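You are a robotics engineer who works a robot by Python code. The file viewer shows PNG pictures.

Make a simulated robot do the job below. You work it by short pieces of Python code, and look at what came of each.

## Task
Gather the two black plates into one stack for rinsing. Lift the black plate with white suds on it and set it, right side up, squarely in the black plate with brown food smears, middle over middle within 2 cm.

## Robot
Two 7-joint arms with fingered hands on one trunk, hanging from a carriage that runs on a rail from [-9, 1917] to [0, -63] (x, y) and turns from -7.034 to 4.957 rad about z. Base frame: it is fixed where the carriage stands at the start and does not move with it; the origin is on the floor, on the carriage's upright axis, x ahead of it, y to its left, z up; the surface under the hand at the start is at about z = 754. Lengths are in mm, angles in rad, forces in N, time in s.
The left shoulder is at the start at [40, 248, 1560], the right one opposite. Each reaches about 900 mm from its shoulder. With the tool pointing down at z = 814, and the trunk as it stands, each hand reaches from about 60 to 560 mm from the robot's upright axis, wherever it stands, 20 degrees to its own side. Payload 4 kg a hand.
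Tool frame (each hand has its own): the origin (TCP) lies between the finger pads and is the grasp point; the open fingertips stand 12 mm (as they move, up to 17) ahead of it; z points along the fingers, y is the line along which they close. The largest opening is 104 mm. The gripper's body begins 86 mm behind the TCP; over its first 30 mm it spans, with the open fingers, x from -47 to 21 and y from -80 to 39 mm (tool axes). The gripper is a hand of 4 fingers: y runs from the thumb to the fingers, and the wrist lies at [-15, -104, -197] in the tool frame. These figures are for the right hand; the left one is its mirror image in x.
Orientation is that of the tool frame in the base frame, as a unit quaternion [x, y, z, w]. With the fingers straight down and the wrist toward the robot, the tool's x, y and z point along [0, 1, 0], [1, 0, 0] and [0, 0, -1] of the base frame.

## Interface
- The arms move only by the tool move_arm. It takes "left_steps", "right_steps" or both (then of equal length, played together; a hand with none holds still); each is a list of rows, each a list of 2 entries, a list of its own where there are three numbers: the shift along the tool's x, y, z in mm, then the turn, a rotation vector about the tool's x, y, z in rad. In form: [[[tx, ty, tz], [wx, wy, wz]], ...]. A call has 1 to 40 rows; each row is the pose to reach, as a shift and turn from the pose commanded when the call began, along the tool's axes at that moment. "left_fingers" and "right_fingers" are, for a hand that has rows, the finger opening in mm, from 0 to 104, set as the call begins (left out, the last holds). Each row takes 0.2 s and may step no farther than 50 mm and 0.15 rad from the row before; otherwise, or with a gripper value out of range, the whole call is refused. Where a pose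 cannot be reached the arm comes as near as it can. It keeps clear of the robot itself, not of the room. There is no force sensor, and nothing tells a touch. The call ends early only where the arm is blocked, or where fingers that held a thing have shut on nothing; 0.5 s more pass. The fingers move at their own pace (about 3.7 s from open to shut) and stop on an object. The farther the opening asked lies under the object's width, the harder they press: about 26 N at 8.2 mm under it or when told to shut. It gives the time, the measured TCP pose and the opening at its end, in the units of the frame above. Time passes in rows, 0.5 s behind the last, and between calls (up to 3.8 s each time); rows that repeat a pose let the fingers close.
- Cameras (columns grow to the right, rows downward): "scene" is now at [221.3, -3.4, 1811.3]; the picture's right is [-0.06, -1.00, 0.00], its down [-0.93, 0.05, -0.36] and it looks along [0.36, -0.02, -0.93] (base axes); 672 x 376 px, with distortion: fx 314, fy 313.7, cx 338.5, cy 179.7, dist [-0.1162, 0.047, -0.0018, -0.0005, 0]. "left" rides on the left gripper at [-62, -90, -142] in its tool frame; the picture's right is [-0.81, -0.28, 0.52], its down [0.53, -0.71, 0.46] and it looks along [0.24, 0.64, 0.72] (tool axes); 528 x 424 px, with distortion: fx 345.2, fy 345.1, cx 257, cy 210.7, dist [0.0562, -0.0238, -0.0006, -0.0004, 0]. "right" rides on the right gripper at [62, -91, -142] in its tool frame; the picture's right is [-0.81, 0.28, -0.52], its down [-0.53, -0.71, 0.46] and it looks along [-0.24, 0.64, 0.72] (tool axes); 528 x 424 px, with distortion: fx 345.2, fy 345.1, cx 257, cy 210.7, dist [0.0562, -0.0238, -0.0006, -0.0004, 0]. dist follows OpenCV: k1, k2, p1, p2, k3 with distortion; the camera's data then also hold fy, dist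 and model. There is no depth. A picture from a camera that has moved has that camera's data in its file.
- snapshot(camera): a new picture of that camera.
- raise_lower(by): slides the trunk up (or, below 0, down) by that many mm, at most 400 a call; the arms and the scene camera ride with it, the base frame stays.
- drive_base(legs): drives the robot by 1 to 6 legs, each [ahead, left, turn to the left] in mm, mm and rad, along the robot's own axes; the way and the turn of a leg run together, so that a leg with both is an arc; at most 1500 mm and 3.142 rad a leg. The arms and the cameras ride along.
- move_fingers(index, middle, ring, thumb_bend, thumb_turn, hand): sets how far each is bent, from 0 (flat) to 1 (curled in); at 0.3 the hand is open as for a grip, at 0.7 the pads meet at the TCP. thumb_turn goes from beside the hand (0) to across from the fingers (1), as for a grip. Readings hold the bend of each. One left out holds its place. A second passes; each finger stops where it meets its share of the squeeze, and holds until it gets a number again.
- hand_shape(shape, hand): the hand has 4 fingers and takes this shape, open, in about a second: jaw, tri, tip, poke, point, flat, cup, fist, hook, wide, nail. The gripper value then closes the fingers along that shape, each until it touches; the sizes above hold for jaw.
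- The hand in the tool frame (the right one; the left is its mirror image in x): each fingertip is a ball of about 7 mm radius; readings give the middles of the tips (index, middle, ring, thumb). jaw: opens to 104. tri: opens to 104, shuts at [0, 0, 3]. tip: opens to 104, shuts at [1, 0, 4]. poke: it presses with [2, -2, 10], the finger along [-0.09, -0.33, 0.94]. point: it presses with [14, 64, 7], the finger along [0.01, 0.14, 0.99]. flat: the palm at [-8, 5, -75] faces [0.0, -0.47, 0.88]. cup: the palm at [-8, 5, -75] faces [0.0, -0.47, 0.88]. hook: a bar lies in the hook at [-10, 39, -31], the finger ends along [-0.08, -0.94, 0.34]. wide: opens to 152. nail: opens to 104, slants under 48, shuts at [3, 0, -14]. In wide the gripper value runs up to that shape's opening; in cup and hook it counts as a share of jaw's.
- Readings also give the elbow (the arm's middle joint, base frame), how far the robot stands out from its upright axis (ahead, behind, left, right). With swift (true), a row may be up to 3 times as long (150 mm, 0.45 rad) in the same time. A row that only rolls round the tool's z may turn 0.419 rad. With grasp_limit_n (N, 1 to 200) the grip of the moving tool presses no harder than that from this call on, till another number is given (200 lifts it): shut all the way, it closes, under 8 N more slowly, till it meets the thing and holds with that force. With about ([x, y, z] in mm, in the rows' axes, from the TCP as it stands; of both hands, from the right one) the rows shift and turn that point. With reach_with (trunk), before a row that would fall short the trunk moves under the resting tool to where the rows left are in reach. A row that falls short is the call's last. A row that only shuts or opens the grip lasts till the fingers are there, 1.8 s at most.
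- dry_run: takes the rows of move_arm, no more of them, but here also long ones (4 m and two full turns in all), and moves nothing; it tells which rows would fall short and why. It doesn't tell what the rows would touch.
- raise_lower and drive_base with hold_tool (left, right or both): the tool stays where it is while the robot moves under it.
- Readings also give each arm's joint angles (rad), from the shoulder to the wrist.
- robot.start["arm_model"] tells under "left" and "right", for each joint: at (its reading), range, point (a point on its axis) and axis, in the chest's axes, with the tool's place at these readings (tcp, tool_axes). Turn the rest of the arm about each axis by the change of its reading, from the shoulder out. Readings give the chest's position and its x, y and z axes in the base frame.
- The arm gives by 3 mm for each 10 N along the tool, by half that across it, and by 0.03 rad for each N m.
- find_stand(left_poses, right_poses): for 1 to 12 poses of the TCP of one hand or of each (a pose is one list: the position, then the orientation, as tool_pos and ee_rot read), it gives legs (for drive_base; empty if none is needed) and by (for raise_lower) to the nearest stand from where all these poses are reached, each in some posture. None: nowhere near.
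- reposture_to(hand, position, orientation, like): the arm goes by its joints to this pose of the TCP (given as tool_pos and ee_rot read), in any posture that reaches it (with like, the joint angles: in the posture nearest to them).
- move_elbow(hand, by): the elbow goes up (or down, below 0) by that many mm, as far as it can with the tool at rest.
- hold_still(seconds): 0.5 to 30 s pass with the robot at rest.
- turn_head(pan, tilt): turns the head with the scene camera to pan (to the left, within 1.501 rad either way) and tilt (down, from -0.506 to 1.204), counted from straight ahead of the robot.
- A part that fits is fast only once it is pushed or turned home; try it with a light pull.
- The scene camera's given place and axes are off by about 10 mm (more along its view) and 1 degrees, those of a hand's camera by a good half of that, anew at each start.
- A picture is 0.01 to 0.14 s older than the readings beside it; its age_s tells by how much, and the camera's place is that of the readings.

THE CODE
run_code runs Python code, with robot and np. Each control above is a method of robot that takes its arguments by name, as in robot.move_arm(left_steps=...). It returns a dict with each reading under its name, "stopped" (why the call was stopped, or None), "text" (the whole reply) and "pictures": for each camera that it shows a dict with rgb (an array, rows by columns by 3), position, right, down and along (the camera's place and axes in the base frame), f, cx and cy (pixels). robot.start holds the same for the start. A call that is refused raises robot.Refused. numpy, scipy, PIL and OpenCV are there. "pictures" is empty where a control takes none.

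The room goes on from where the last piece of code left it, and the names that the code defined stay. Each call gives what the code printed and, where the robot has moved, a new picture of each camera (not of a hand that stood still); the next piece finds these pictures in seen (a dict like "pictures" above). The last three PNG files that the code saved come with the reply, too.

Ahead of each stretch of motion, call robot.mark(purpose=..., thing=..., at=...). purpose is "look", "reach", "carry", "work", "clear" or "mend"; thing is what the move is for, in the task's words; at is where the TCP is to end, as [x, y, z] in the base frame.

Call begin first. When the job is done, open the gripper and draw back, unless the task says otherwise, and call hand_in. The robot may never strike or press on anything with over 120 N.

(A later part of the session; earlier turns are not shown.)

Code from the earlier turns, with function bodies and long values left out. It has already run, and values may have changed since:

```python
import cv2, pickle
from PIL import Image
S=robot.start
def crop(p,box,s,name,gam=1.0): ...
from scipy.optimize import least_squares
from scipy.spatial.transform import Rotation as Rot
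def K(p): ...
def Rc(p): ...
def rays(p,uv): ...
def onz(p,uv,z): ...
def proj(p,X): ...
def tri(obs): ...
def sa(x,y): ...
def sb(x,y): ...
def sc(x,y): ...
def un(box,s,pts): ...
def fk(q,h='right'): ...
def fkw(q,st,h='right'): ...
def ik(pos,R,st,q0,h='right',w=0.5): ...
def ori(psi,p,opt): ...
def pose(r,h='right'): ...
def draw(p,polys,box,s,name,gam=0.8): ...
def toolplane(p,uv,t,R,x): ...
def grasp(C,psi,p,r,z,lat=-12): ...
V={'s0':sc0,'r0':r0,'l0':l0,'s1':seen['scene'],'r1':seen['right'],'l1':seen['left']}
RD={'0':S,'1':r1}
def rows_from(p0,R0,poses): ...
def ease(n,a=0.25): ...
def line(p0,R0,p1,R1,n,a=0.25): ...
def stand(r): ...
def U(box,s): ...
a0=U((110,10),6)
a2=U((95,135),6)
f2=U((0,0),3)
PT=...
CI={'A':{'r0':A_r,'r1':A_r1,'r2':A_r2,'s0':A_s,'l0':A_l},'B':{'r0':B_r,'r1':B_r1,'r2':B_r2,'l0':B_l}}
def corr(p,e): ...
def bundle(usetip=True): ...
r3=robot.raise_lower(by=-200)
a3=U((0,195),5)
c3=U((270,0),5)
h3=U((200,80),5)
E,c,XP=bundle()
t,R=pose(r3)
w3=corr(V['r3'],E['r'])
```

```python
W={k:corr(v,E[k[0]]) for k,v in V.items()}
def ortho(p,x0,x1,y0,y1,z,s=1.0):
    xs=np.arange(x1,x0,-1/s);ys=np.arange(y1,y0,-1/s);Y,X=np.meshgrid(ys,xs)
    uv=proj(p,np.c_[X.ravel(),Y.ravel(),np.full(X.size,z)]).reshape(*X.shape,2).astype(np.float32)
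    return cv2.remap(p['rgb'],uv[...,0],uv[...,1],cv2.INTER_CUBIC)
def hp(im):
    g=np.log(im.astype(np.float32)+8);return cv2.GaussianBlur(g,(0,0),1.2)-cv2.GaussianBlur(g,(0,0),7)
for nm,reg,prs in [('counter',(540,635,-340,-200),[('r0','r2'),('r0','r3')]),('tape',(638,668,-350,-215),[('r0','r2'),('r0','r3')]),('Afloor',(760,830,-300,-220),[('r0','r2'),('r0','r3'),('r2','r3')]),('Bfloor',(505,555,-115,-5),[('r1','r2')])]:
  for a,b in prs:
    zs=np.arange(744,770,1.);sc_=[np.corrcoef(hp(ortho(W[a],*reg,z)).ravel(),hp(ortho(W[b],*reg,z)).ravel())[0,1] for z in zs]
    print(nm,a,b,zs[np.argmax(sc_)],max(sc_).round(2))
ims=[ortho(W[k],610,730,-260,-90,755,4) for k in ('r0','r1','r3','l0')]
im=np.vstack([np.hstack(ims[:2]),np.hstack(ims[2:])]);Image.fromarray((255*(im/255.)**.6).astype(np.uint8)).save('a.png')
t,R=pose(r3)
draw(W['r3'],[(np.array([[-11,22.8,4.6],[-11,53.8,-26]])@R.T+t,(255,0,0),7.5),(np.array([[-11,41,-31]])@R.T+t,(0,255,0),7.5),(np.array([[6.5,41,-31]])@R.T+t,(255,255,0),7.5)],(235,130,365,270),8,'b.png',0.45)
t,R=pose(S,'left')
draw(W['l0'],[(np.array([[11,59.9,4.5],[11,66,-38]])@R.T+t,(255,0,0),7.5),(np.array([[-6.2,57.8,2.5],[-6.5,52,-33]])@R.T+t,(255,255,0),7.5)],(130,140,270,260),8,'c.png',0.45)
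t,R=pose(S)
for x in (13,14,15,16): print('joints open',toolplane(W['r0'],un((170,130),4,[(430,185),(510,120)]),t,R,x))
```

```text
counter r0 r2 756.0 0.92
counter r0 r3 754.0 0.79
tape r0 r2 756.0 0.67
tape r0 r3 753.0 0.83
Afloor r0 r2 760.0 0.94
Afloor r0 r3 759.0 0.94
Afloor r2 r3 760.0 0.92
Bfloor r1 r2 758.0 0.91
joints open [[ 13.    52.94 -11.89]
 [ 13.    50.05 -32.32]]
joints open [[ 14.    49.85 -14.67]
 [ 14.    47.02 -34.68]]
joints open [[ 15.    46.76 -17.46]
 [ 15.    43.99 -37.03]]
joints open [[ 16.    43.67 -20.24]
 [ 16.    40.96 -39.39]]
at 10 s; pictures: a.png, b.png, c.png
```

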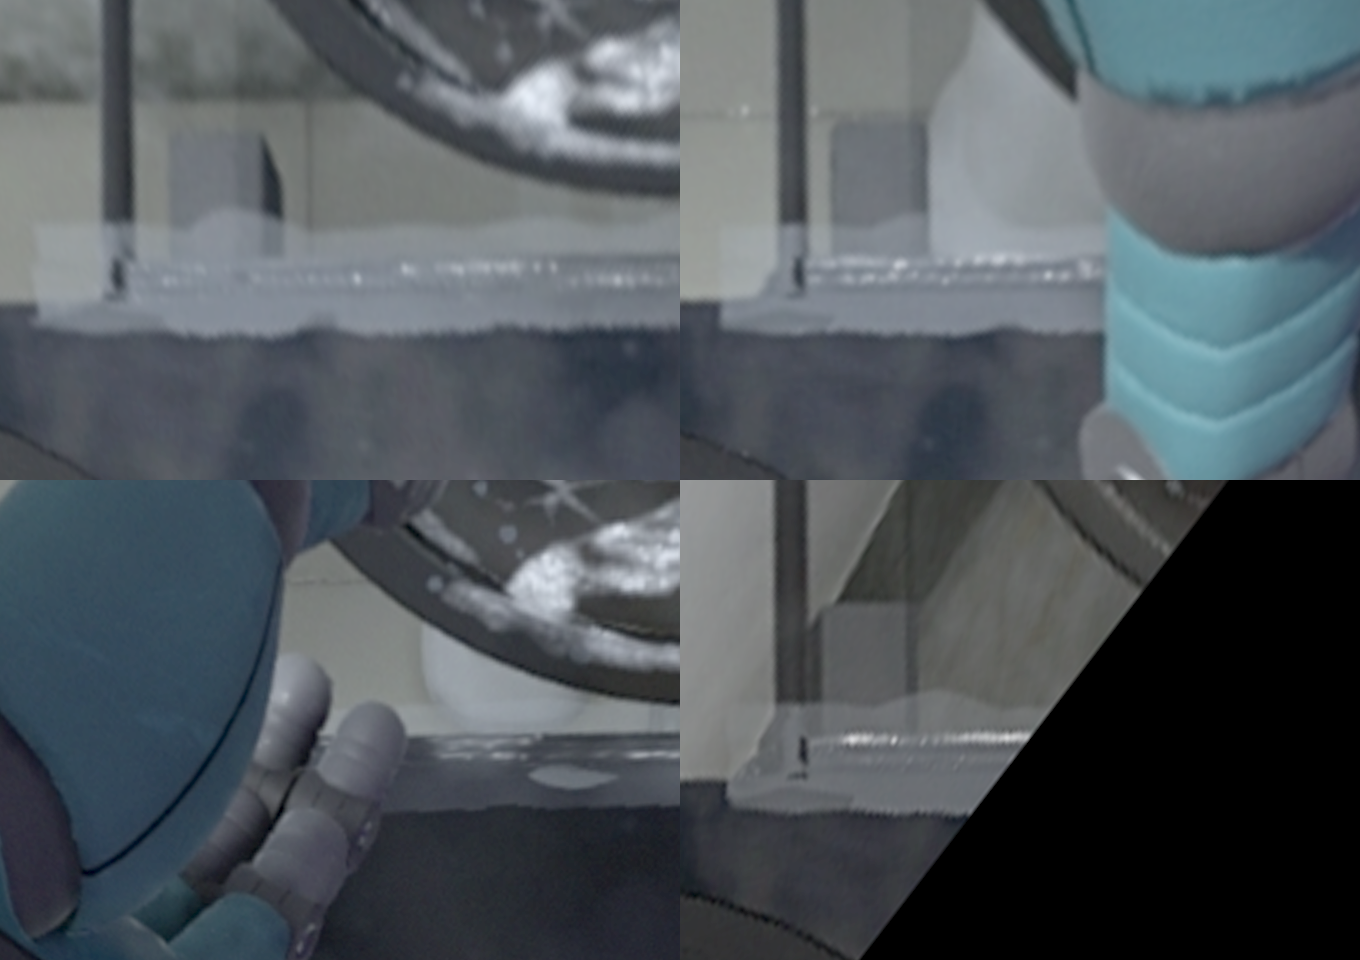

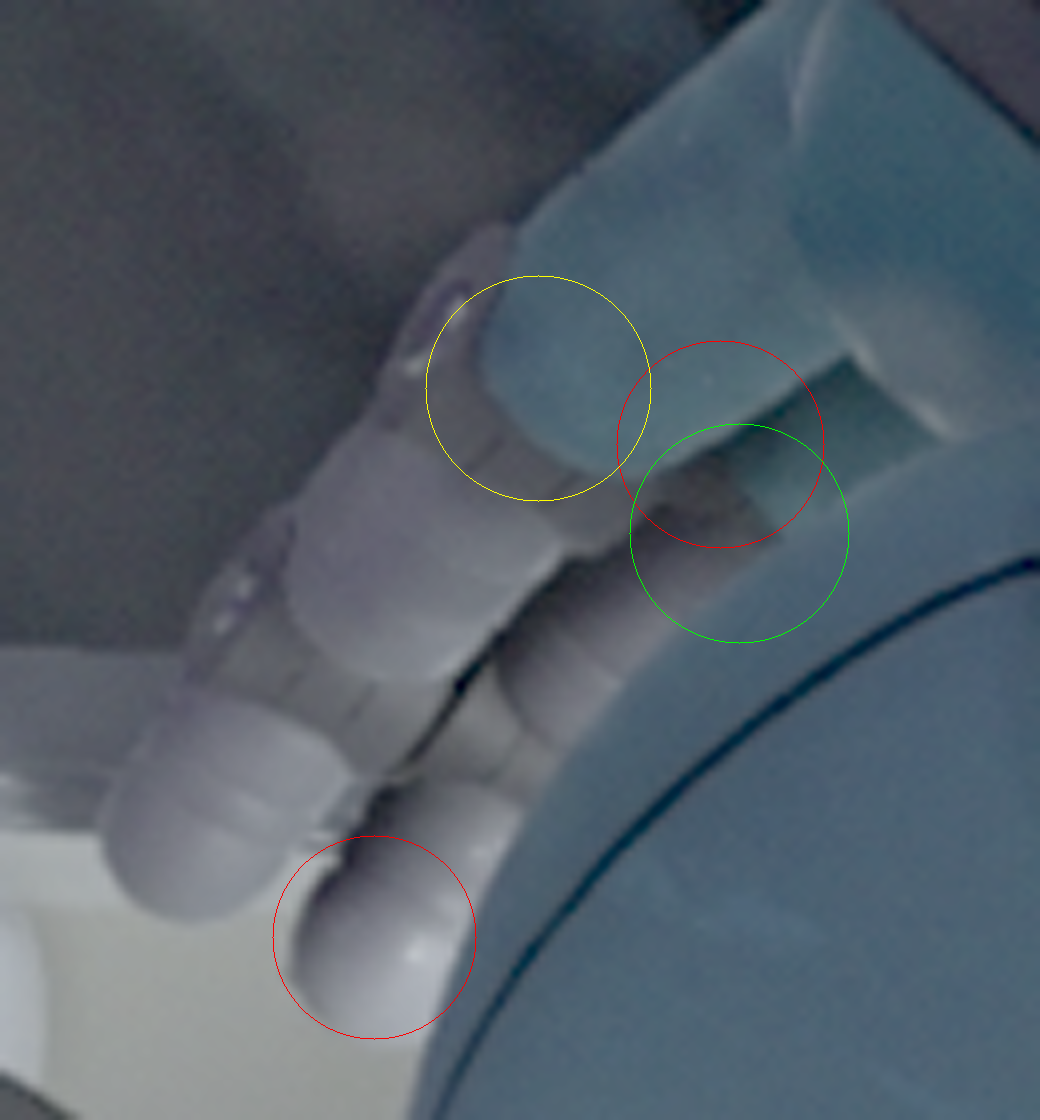

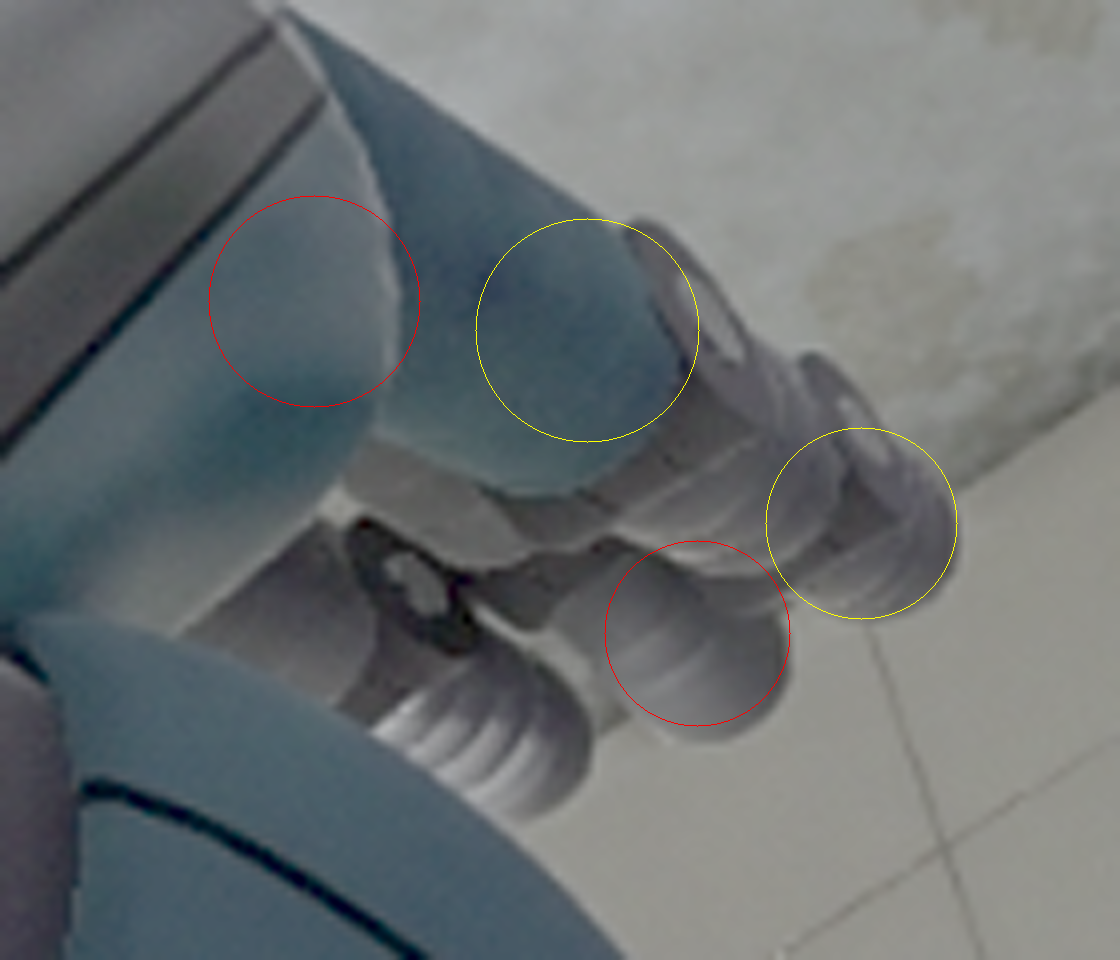

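```python
A=c['A'][:2].copy();B=c['B'][:2].copy()
p0,R0=pose(r3)
pg,Rg=grasp(A,-32,19,94,822.0)
n=22;w=Rot.from_matrix(R0.T@Rg).as_rotvec()
s1=ease(n,0.15);s2=np.r_[ease(15,0.25),np.ones(n-15)]
path=[(np.r_[p0[:2]+(pg-p0)[:2]*a,p0[2]+(pg-p0)[2]*b],R0@Rot.from_rotvec(w*b).as_matrix()) for a,b in zip(s1,s2)]
rows=rows_from(p0,R0,path)
d=robot.dry_run(right_steps=rows)['text'];print(pg,d)
if d.startswith('every'):
    robot.mark(purpose="reach",thing="black plate with white suds",at=[float(v) for v in pg])
    r4=robot.move_arm(right_steps=rows,right_fingers=104)
    print(r4['text'])
    t,R=pose(r4);X=np.array(r4['right_fingertips'])@R.T+t;print(X,np.linalg.norm(X[:,:2]-A,axis=1))
```

```text
[ 689.8  -219.59  822.  ] every row is in reach
right fingertips at the last pose, as now bent (base frame): [[683.0, -223.0, 799.0], [692.0, -208.0, 799.0], [697.0, -193.0, 800.0], [697.0, -225.0, 842.0]]
clock: 15.2
left_tool_pos: [396.0, 301.7, 767.7]
left_ee_rot: [0.536, 0.844, 0.0, 0.0]
left_gripper_width: 103.4
left_shape: jaw
left_bend: [0.3, 0.3, 0.3, 0.3, 0.97]
left_fingertips: [[-6.2, 57.8, 2.5], [11.3, 59.9, 4.5], [27.6, 60.3, -0.5], [0.4, -58.7, 2.0]]
left_joint angles: [0.147, 0.305, -0.737, 1.491, -0.157, -0.932, 0.873]
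left_elbow: [-39.2, 344.1, 1052.3]
right_tool_pos: [687.9, -218.8, 822.2]
right_ee_rot: [-0.395, 0.713, -0.507, 0.281]
right_gripper_width: 96.0
right_shape: jaw
right_bend: [0.32, 0.3, 0.3, 0.34, 0.97]
right_fingertips: [[5.5, 58.0, 3.4], [-10.6, 59.1, 3.6], [-28.5, 60.3, 0.0], [-0.4, -59.4, 2.0]]
right_joint angles: [0.654, 0.853, -1.276, 1.311, 0.405, -1.093, -1.299]
right_elbow: [372.8, -346.6, 1177.2]
right joints allow a turn about the tool's z of: [3.142, -1.396]
trunk travel left (down, up): [-482.0, 281.0]
robot x, y, heading: [3.3, -1.0, 0.439]
stands out: [563.0, 94.0, 406.0, 546.0]
chest position: [0.1, -0.1, 1361.4]
chest axes: [[0.9052, 0.425, 0.0], [-0.425, 0.9052, 0.0], [0.0, 0.0, 1.0]]
head pan, tilt: [-0.056, 1.201]
[[ 671.57 -215.06  766.3 ]
 [ 679.96 -201.32  765.19]
 [ 686.23 -184.13  765.25]
 [ 706.24 -229.81  877.65]] [113.27 112.04 116.94  75.6 ]
at 15 s; pictures: scene, right
```

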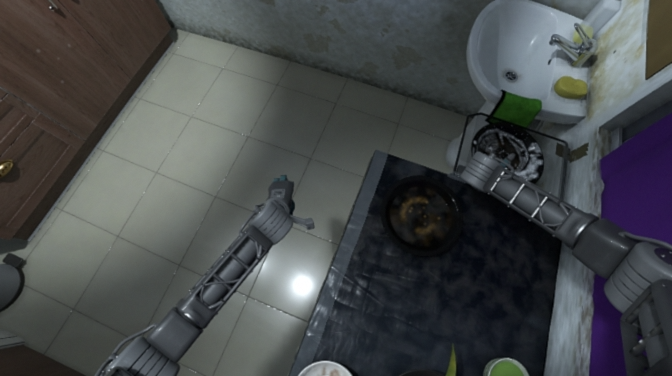

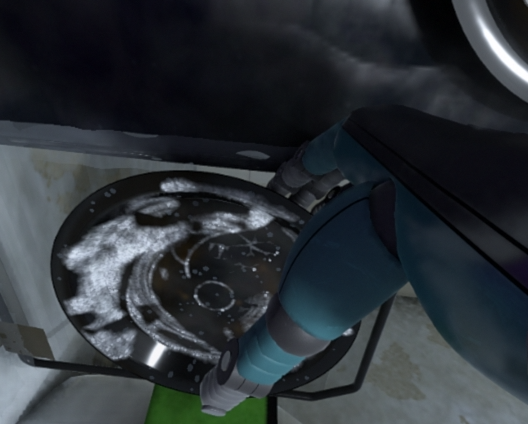

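```python
V['s4']=seen['scene'];V['r4']=seen['right'];RD['4']=r4
W={k:corr(v,E[k[0]]) for k,v in V.items()}
th=np.linspace(0,2*np.pi,120)
def circ(C,z,r=117): return np.c_[C[0]+r*np.cos(th),C[1]+r*np.sin(th),np.full(len(th),z)]
AN=[n for n in XP if np.linalg.norm(XP[n][:2]-A)<120]
t,R=pose(r4);X=np.array(r4['right_fingertips'])@R.T+t
print(np.degrees(np.arcsin(-R[2,2])),np.degrees(np.arcsin(R[2,0])))
draw(W['r4'],[(circ(A,778.7),(0,255,0),0),([XP[n] for n in AN],(255,0,0),0),(X,(255,255,0),7)],(40,110,400,424),4,'a.png',0.55)
crop(V['r4'],(230,120,370,250),8,'b.png',0.45)
```

```text
19.162676085475162 -0.010079984932404782
at 15 s; pictures: a.png, b.png
```

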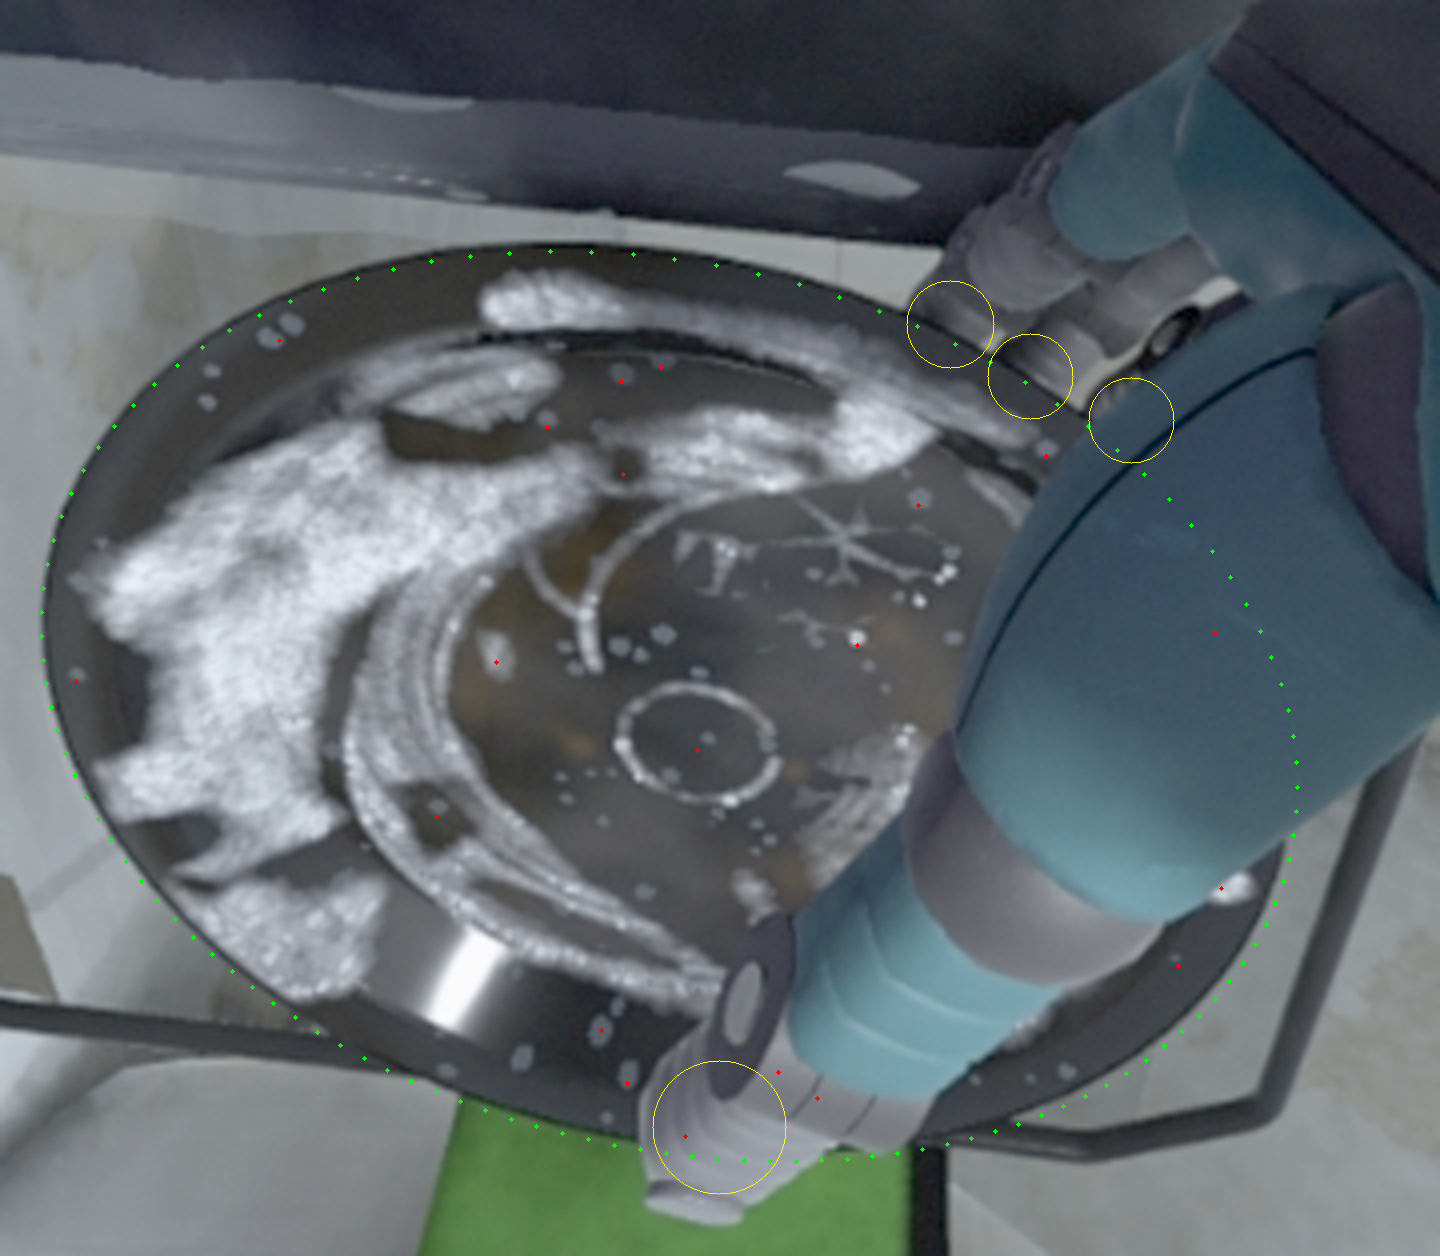

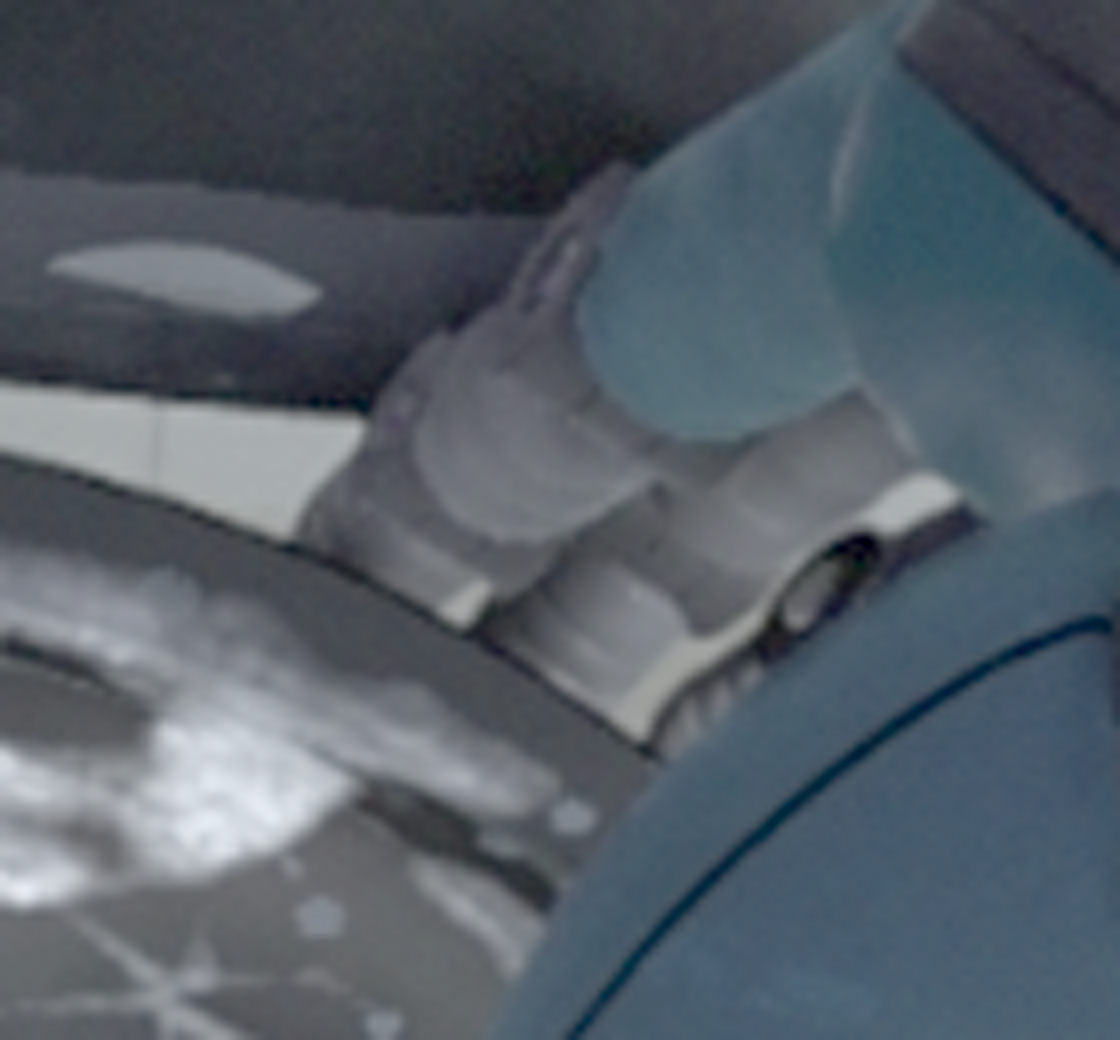

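```python
p0,R0=pose(r4)
u=np.array([np.cos(np.radians(-32)),np.sin(np.radians(-32)),0])
R1=ori(-32,17,2);w=Rot.from_matrix(R0.T@R1).as_rotvec()
n=18
path=[(p0+u*2.5*min(1,(i+1)/2),R0@Rot.from_rotvec(w*(i+1)/n).as_matrix()) for i in range(n)]
robot.mark(purpose="reach",thing="black plate with white suds",at=[float(v) for v in path[-1][0]])
r5=robot.move_arm(right_steps=rows_from(p0,R0,path),right_fingers=0)
print(r5['text'])
```

```text
clock: 20.0
left_tool_pos: [396.0, 301.7, 767.6]
left_ee_rot: [0.536, 0.844, 0.0, 0.0]
left_gripper_width: 103.4
left_shape: jaw
left_bend: [0.3, 0.3, 0.3, 0.3, 0.97]
left_fingertips: [[-6.2, 57.8, 2.5], [11.3, 59.9, 4.5], [27.6, 60.3, -0.5], [0.4, -58.7, 2.0]]
left_joint angles: [0.147, 0.305, -0.737, 1.491, -0.157, -0.932, 0.873]
left_elbow: [-39.2, 344.1, 1052.3]
right_tool_pos: [690.4, -221.4, 820.2]
right_ee_rot: [-0.388, 0.705, -0.52, 0.288]
right_gripper_width: 15.3
right_shape: jaw
right_bend: [0.62, 0.61, 0.61, 0.78, 1.0]
right_fingertips: [[6.2, 18.3, 3.1], [-10.6, 20.6, 2.2], [-26.3, 20.1, -1.9], [2.7, 11.1, -4.3]]
right_joint angles: [0.649, 0.845, -1.283, 1.299, 0.358, -1.091, -1.265]
right_elbow: [374.7, -345.2, 1170.9]
right joints allow a turn about the tool's z of: [2.967, -1.396]
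trunk travel left (down, up): [-482.0, 281.0]
robot x, y, heading: [3.3, -1.0, 0.439]
stands out: [563.0, 94.0, 406.0, 544.0]
chest position: [0.0, -0.1, 1361.4]
chest axes: [[0.9052, 0.425, -0.0001], [-0.425, 0.9052, 0.0], [0.0001, 0.0, 1.0]]
head pan, tilt: [-0.056, 1.201]
at 20 s; pictures: scene, right
```

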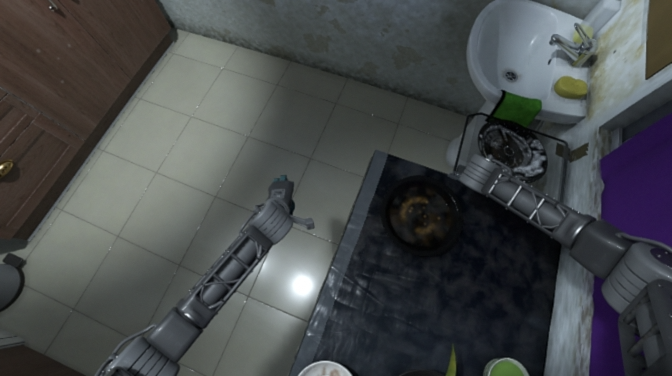

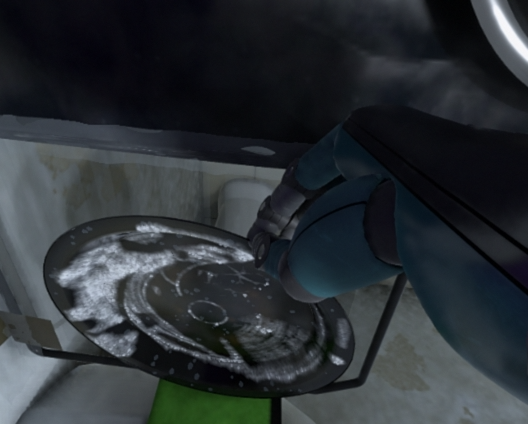

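```python
V['s5']=seen['scene'];V['r5']=seen['right'];RD['5']=r5
W={k:corr(v,E[k[0]]) for k,v in V.items()}
sn=robot.snapshot(camera='right');print(sn['text'])
t,R=pose(r5);X=np.array(r5['right_fingertips'])@R.T+t
crop(V['r5'],(30,190,370,410),5,'a.png',0.55)
draw(W['r5'],[(X,(255,255,0),7)],(210,160,350,310),8,'b.png',0.45)
crop(r5['pictures']['right'],(210,160,350,310),8,'c.png',0.45)
```

```text
taken
Traceback (most recent call last):
  File "code20", line 8, in <module>
    crop(r5['pictures']['right'],(210,160,350,310),8,'c.png',0.45)
         ~~~~~~~~~~~~~~^^^^^^^^^
KeyError: 'right'
at 20 s; pictures: a.png, b.png
```

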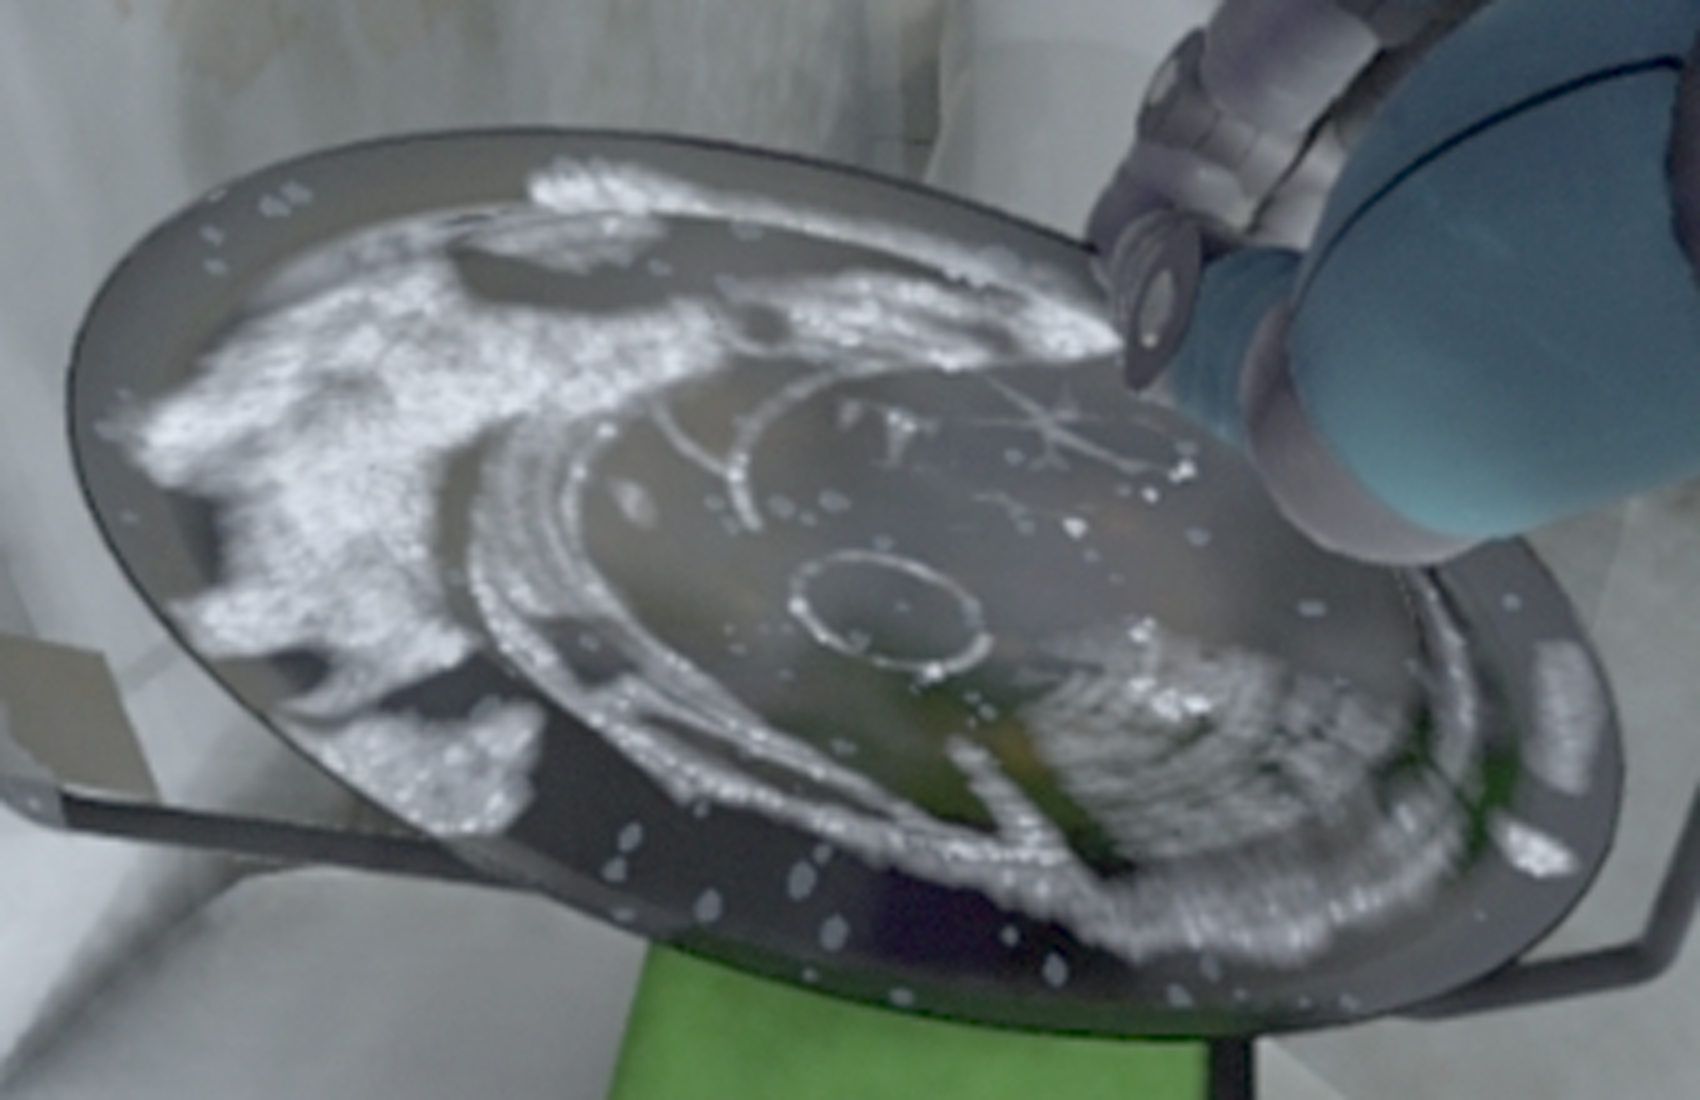

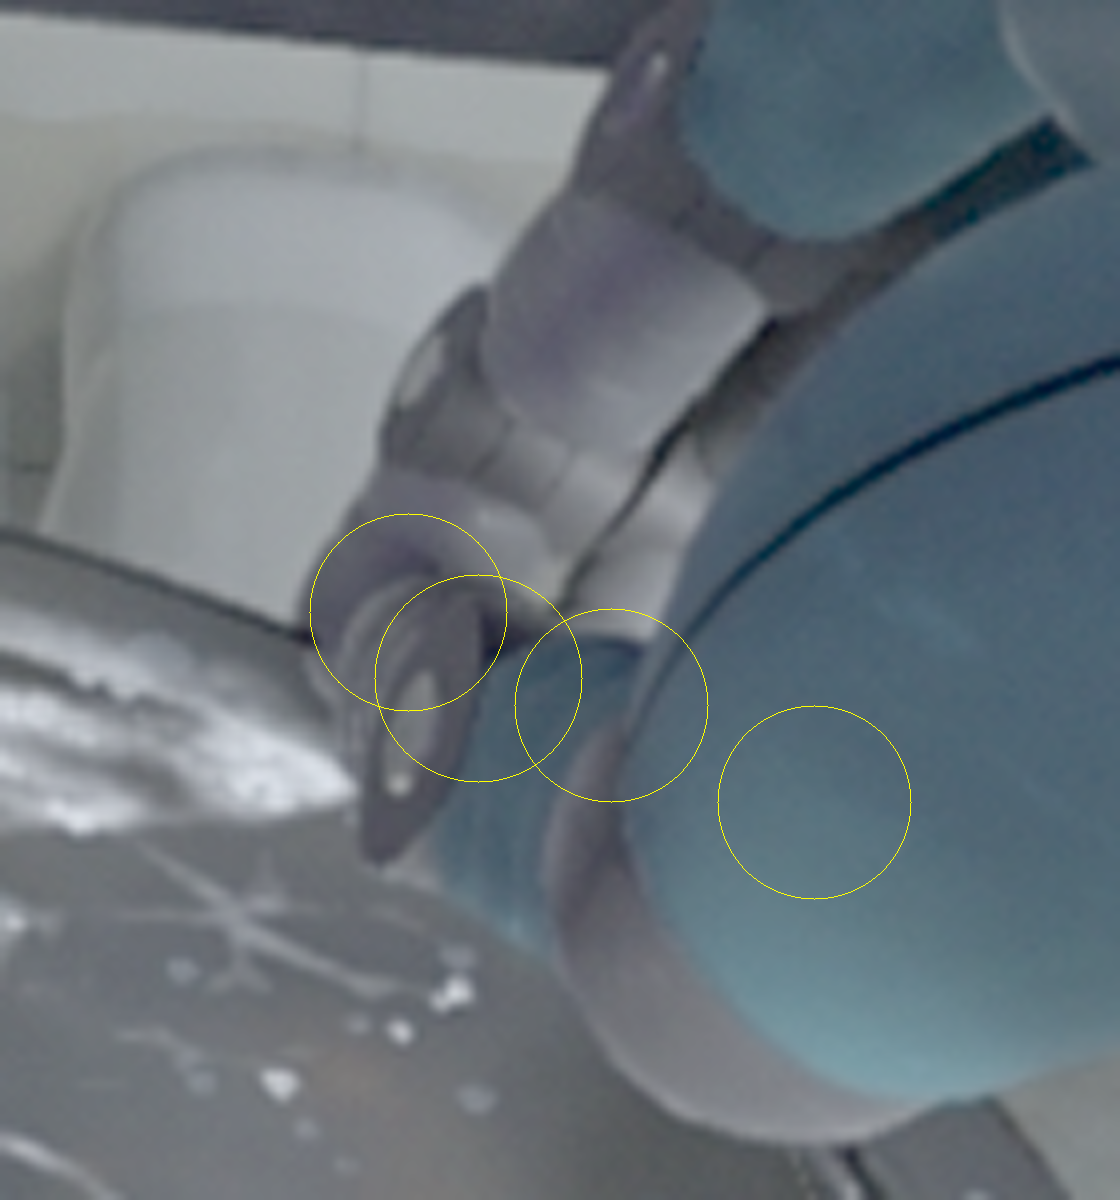

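```python
a4=U((40,110),4)
for n,uv in {'ring':a4(698,743),'dot':a4(857,638),'oval':a4(495,655),'lip1':a4(77,675),'lip2':a4(280,331),'lip5':a4(1047,448),'w2':a4(621,373),'w3':a4(663,360),'w4':a4(920,498),'w5':a4(624,466),'w6':a4(438,807),'w7':a4(599,1030),'w8':a4(547,419),'wall1':a4(628,1074),'lip6':a4(1177,958)}.items(): PT[n]['r4']=uv
del PT['w7']['r0']
CI['A']['r4']=un((40,110),4,[(42,620),(62,500),(130,395),(250,310),(400,258),(560,241),(720,258),(870,300),(65,750),(140,870),(250,975),(400,1065),(560,1120),(1000,1122),(1150,1055),(1250,940)])
E,c,XP=bundle()
A=c['A'][:2].copy();B=c['B'][:2].copy();Z0=c['A'][2]-24
W={k:corr(v,E[k[0]]) for k,v in V.items()}
AN=[n for n in XP if np.linalg.norm(XP[n][:2]-A)<120]
M={n:XP[n]-np.r_[A,Z0] for n in AN}
print(sorted([(round(np.hypot(*m[:2])),round(m[2],1)) for m in M.values()]))
RA=c['A'][3]
def pnp(p,pts,rim,x0):
    def f(x):
        Rp=Rot.from_rotvec(x[3:]).as_matrix();res=[]
        if pts: res.append((proj(p,np.array([M[n] for n in pts])@Rp.T+x[:3])-np.array(list(pts.values()))).ravel())
        if len(rim):
            d=rays(p,rim)@Rp;o=(p['position']-x[:3])@Rp;Y=o+d*((24-o[2])/d[:,2])[:,None]
            res.append(np.hypot(Y[:,0],Y[:,1])-RA)
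        return np.concatenate(res)
    r=least_squares(f,x0,x_scale='jac',loss='soft_l1');Rp=Rot.from_rotvec(r.x[3:]).as_matrix()
    print('plate',r.x[:3],'rot',np.degrees(r.x[3:]),'tilt',np.degrees(np.arccos(Rp[2,2])).round(1),'toward',np.degrees(np.arctan2(Rp[1,2],Rp[0,2])).round(),'rms',np.std(r.fun).round(2))
    return r.x[:3],Rp
def tips_in(r,tp,Rp):
    t,R=pose(r);X=(np.array(r['right_fingertips'])@R.T+t-tp)@Rp
    print('tips r,h',np.c_[np.hypot(X[:,0],X[:,1]),X[:,2]].round(1).tolist())
a5=U((30,190),5)
tp,Rp=pnp(W['r5'],{'ring':a5(891,611),'dot':a5(1075,526),'oval':a5(632,502),'lip1':a5(127,517),'lip2':a5(286,201),'blob':a5(1536,848),'lip4':a5(1511,601),'lip6':a5(1480,915),'lip3':a5(901,996),'wall1':a5(833,931),'w5':a5(765,325),'w6':a5(588,641),'w7':a5(802,880),'w8':a5(659,268)},un((30,190),5,[(68,400),(100,280),(220,182),(400,135),(600,128),(800,158),(1000,213),(110,540),(250,705),(560,895),(800,990),(1100,1036),(1400,1015),(1570,910),(1622,770),(1570,600)]),np.r_[A,780,0.1,0.2,0])
tips_in(r5,tp,Rp);tips_in(r4,np.r_[A,Z0],np.eye(3))
for rr in (60,70,80,90): print(rr,(circ([0,0],0,rr)@Rp.T+tp)[:,2].min())
crop(sn['pictures']['right'],(210,160,350,310),8,'c.png',0.45)
crop(V['s5'],(440,90,580,210),9,'a.png',0.6)
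```

```text
rms 0.6349482627113896 {'r': (array([ 1.19,  2.17, -2.95]), array([-0.46, -0.27, -0.55])), 'l': (array([ 2.3 , -5.19,  1.99]), array([0.53, 0.13, 0.21])), 's': (array([ 4.25,  0.75, -7.84]), array([0.12, 0.74, 0.6 ]))} {'A': array([ 776.05, -259.56,  777.69,  116.8 ]), 'B': array([497.43, -58.17, 777.76, 116.97])} [1.67 0.52 2.06 0.39 1.37 0.67 2.26 0.44] [0.5  0.54 2.11]
[(6, np.float64(3.9)), (40, np.float64(5.0)), (44, np.float64(5.0)), (61, np.float64(7.0)), (64, np.float64(5.2)), (74, np.float64(1.6)), (74, np.float64(2.4)), (83, np.float64(4.3)), (87, np.float64(6.1)), (95, np.float64(12.2)), (97, np.float64(15.1)), (100, np.float64(19.6)), (101, np.float64(18.3)), (107, np.float64(22.4)), (107, np.float64(22.5)), (108, np.float64(21.7)), (110, np.float64(23.2)), (112, np.float64(22.3)), (112, np.float64(22.5)), (113, np.float64(21.7))]
plate [ 789.04 -267.88  766.31] rot [4.08 8.   0.67] tilt 9.0 toward -27.0 rms 0.7
tips r,h [[116.5, 17.6], [116.1, 15.7], [120.7, 17.1], [122.2, 25.8]]
tips r,h [[113.6, 12.6], [112.4, 11.5], [117.3, 11.6], [75.9, 124.0]]
60 756.9434689760412
70 755.3829417789688
80 753.8224145818964
90 752.2618873848239
at 20 s; pictures: c.png, a.png
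```

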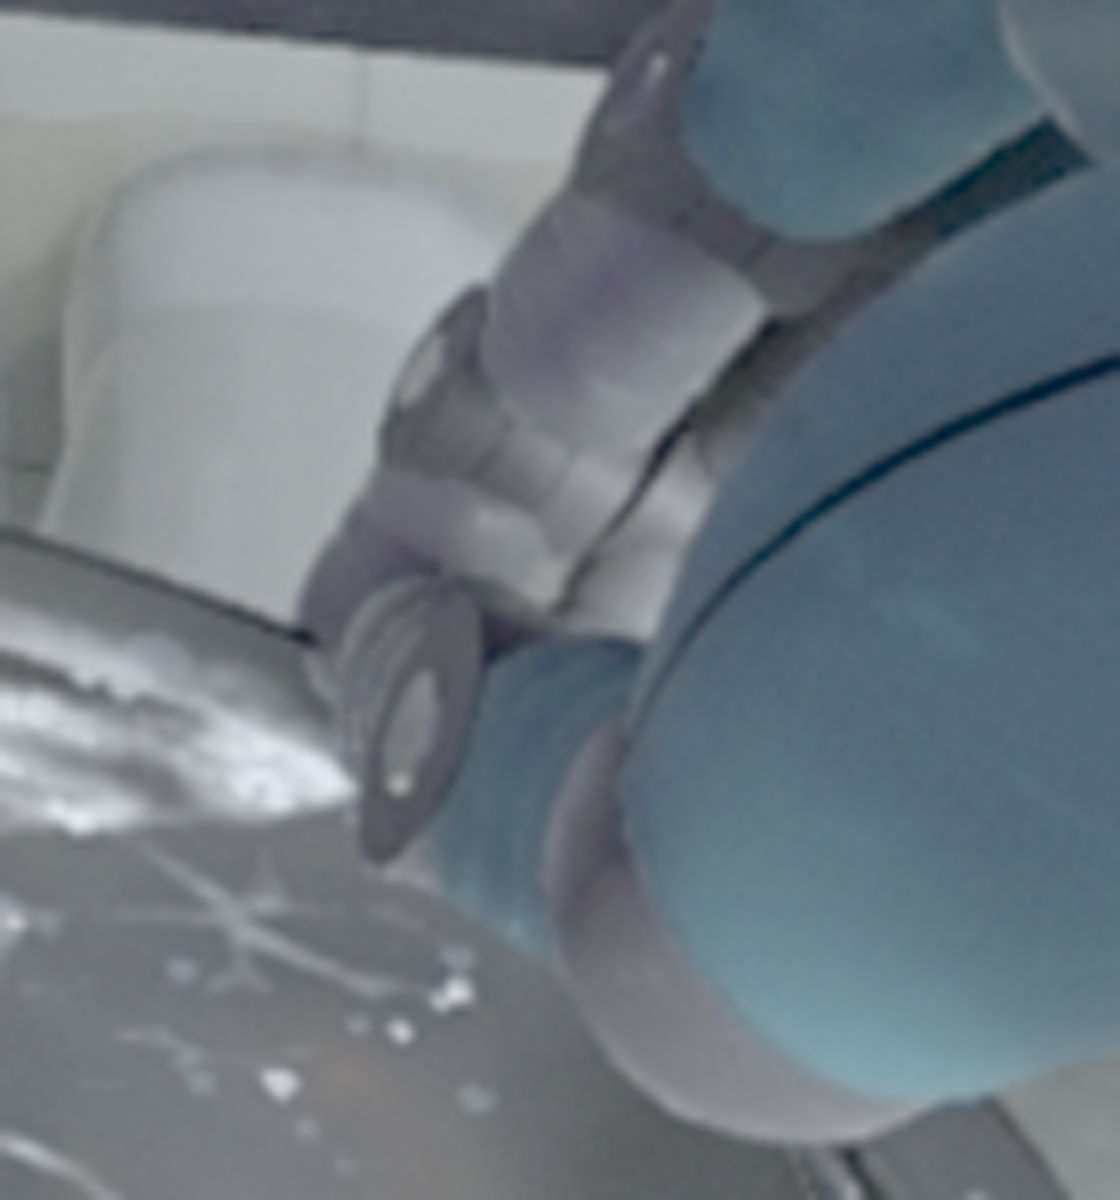

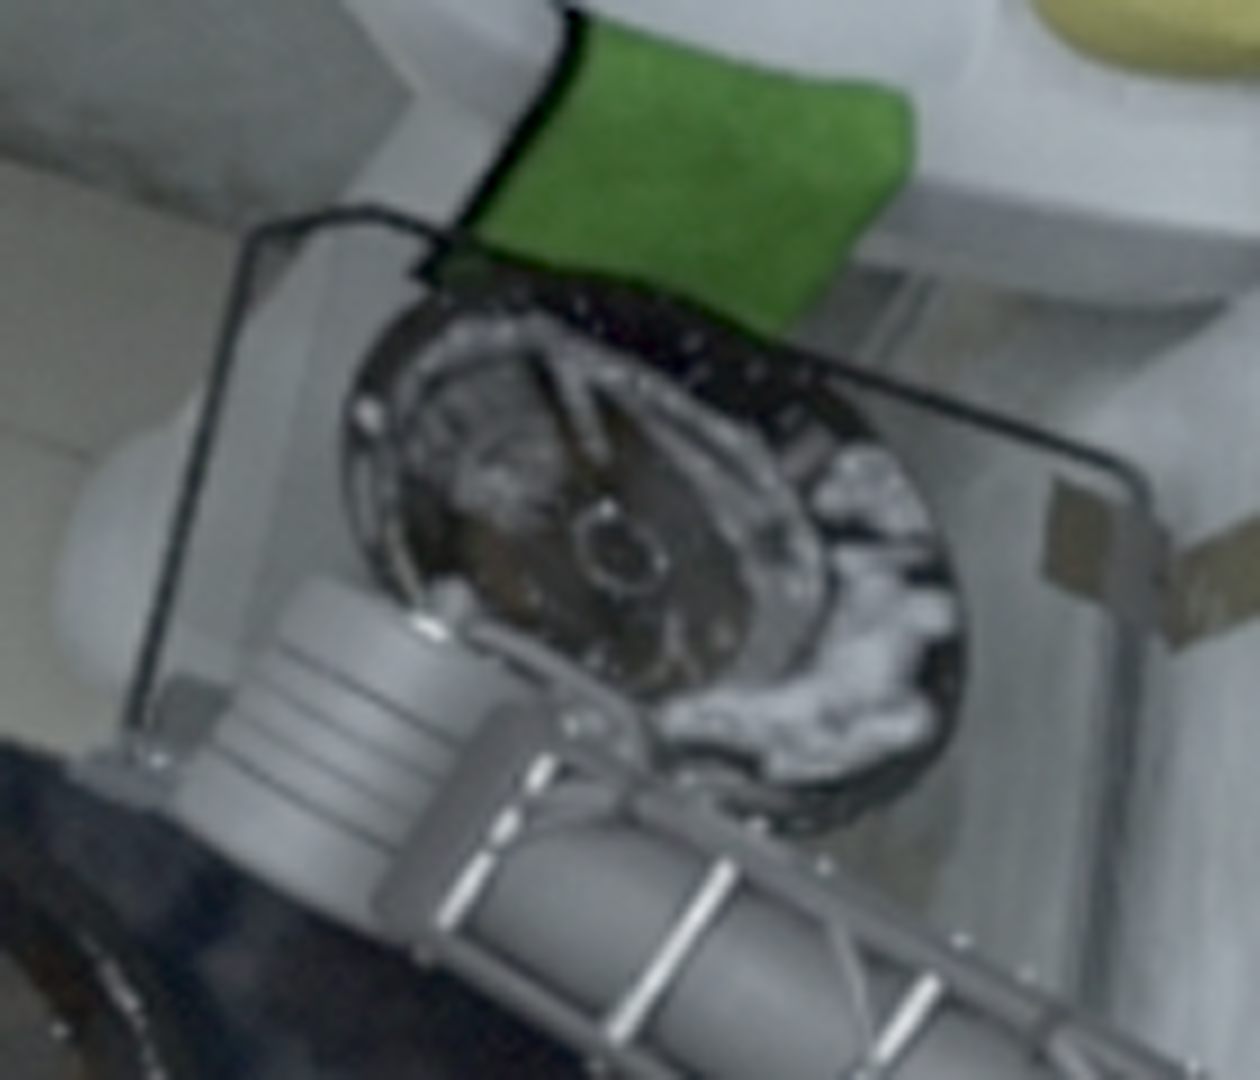

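```python
print('cloth',tri([(W['r0'],sb(778,236)),(W['r2'],f2(492,902))]),tri([(W['r0'],sb(857,97)),(W['r2'],f2(446,1075))]))
p0,R0=pose(r5)
w=Rot.from_matrix(ori(-32,17,2).T@ori(-32,20,2)).as_rotvec()
adv=np.r_[np.linspace(1,9.5,16),9.5+12*ease(6,0.3)]
path=[]
for i,a in enumerate(adv):
    s=min(1,(i+1)/14);s2=max(0,(i-13)/8)
    path.append((p0+u*a+[0,0,0.7*s-1.2*s2],R0@Rot.from_rotvec(w*s).as_matrix()))
robot.mark(purpose="mend",thing="black plate with white suds",at=[float(v) for v in path[-1][0]])
r6=robot.move_arm(right_steps=rows_from(p0,R0,path),right_fingers=104)
def show(r): print('\n'.join(l for l in r['text'].split('\n') if not l.startswith(('left','head','chest ax','trunk','stands'))),r['stopped'])
show(r6)
```

```text
cloth (array([ 902.3, -317.1,  763.6]), [array([-2.5, -0.2]), array([-2.9,  1.4])]) (array([ 927.4, -312.7,  845. ]), [array([-0.7,  0. ]), array([-0.9,  0.5])])
clock: 24.5
right_tool_pos: [709.0, -230.8, 820.8]
right_ee_rot: [-0.395, 0.717, -0.501, 0.281]
right_gripper_width: 96.2
right_shape: jaw
right_bend: [0.31, 0.3, 0.3, 0.33, 0.97]
right_fingertips: [[6.1, 59.0, 2.3], [-11.0, 59.4, 4.8], [-26.5, 59.7, -0.2], [0.9, -60.2, 2.4]]
right_joint angles: [0.67, 0.846, -1.26, 1.232, 0.45, -1.033, -1.363]
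right_elbow: [375.4, -343.2, 1180.0]
right joints allow a turn about the tool's z of: [2.967, -1.222]
robot x, y, heading: [3.3, -1.0, 0.439]
chest position: [0.1, -0.1, 1361.4] None
at 25 s; pictures: scene, right
```

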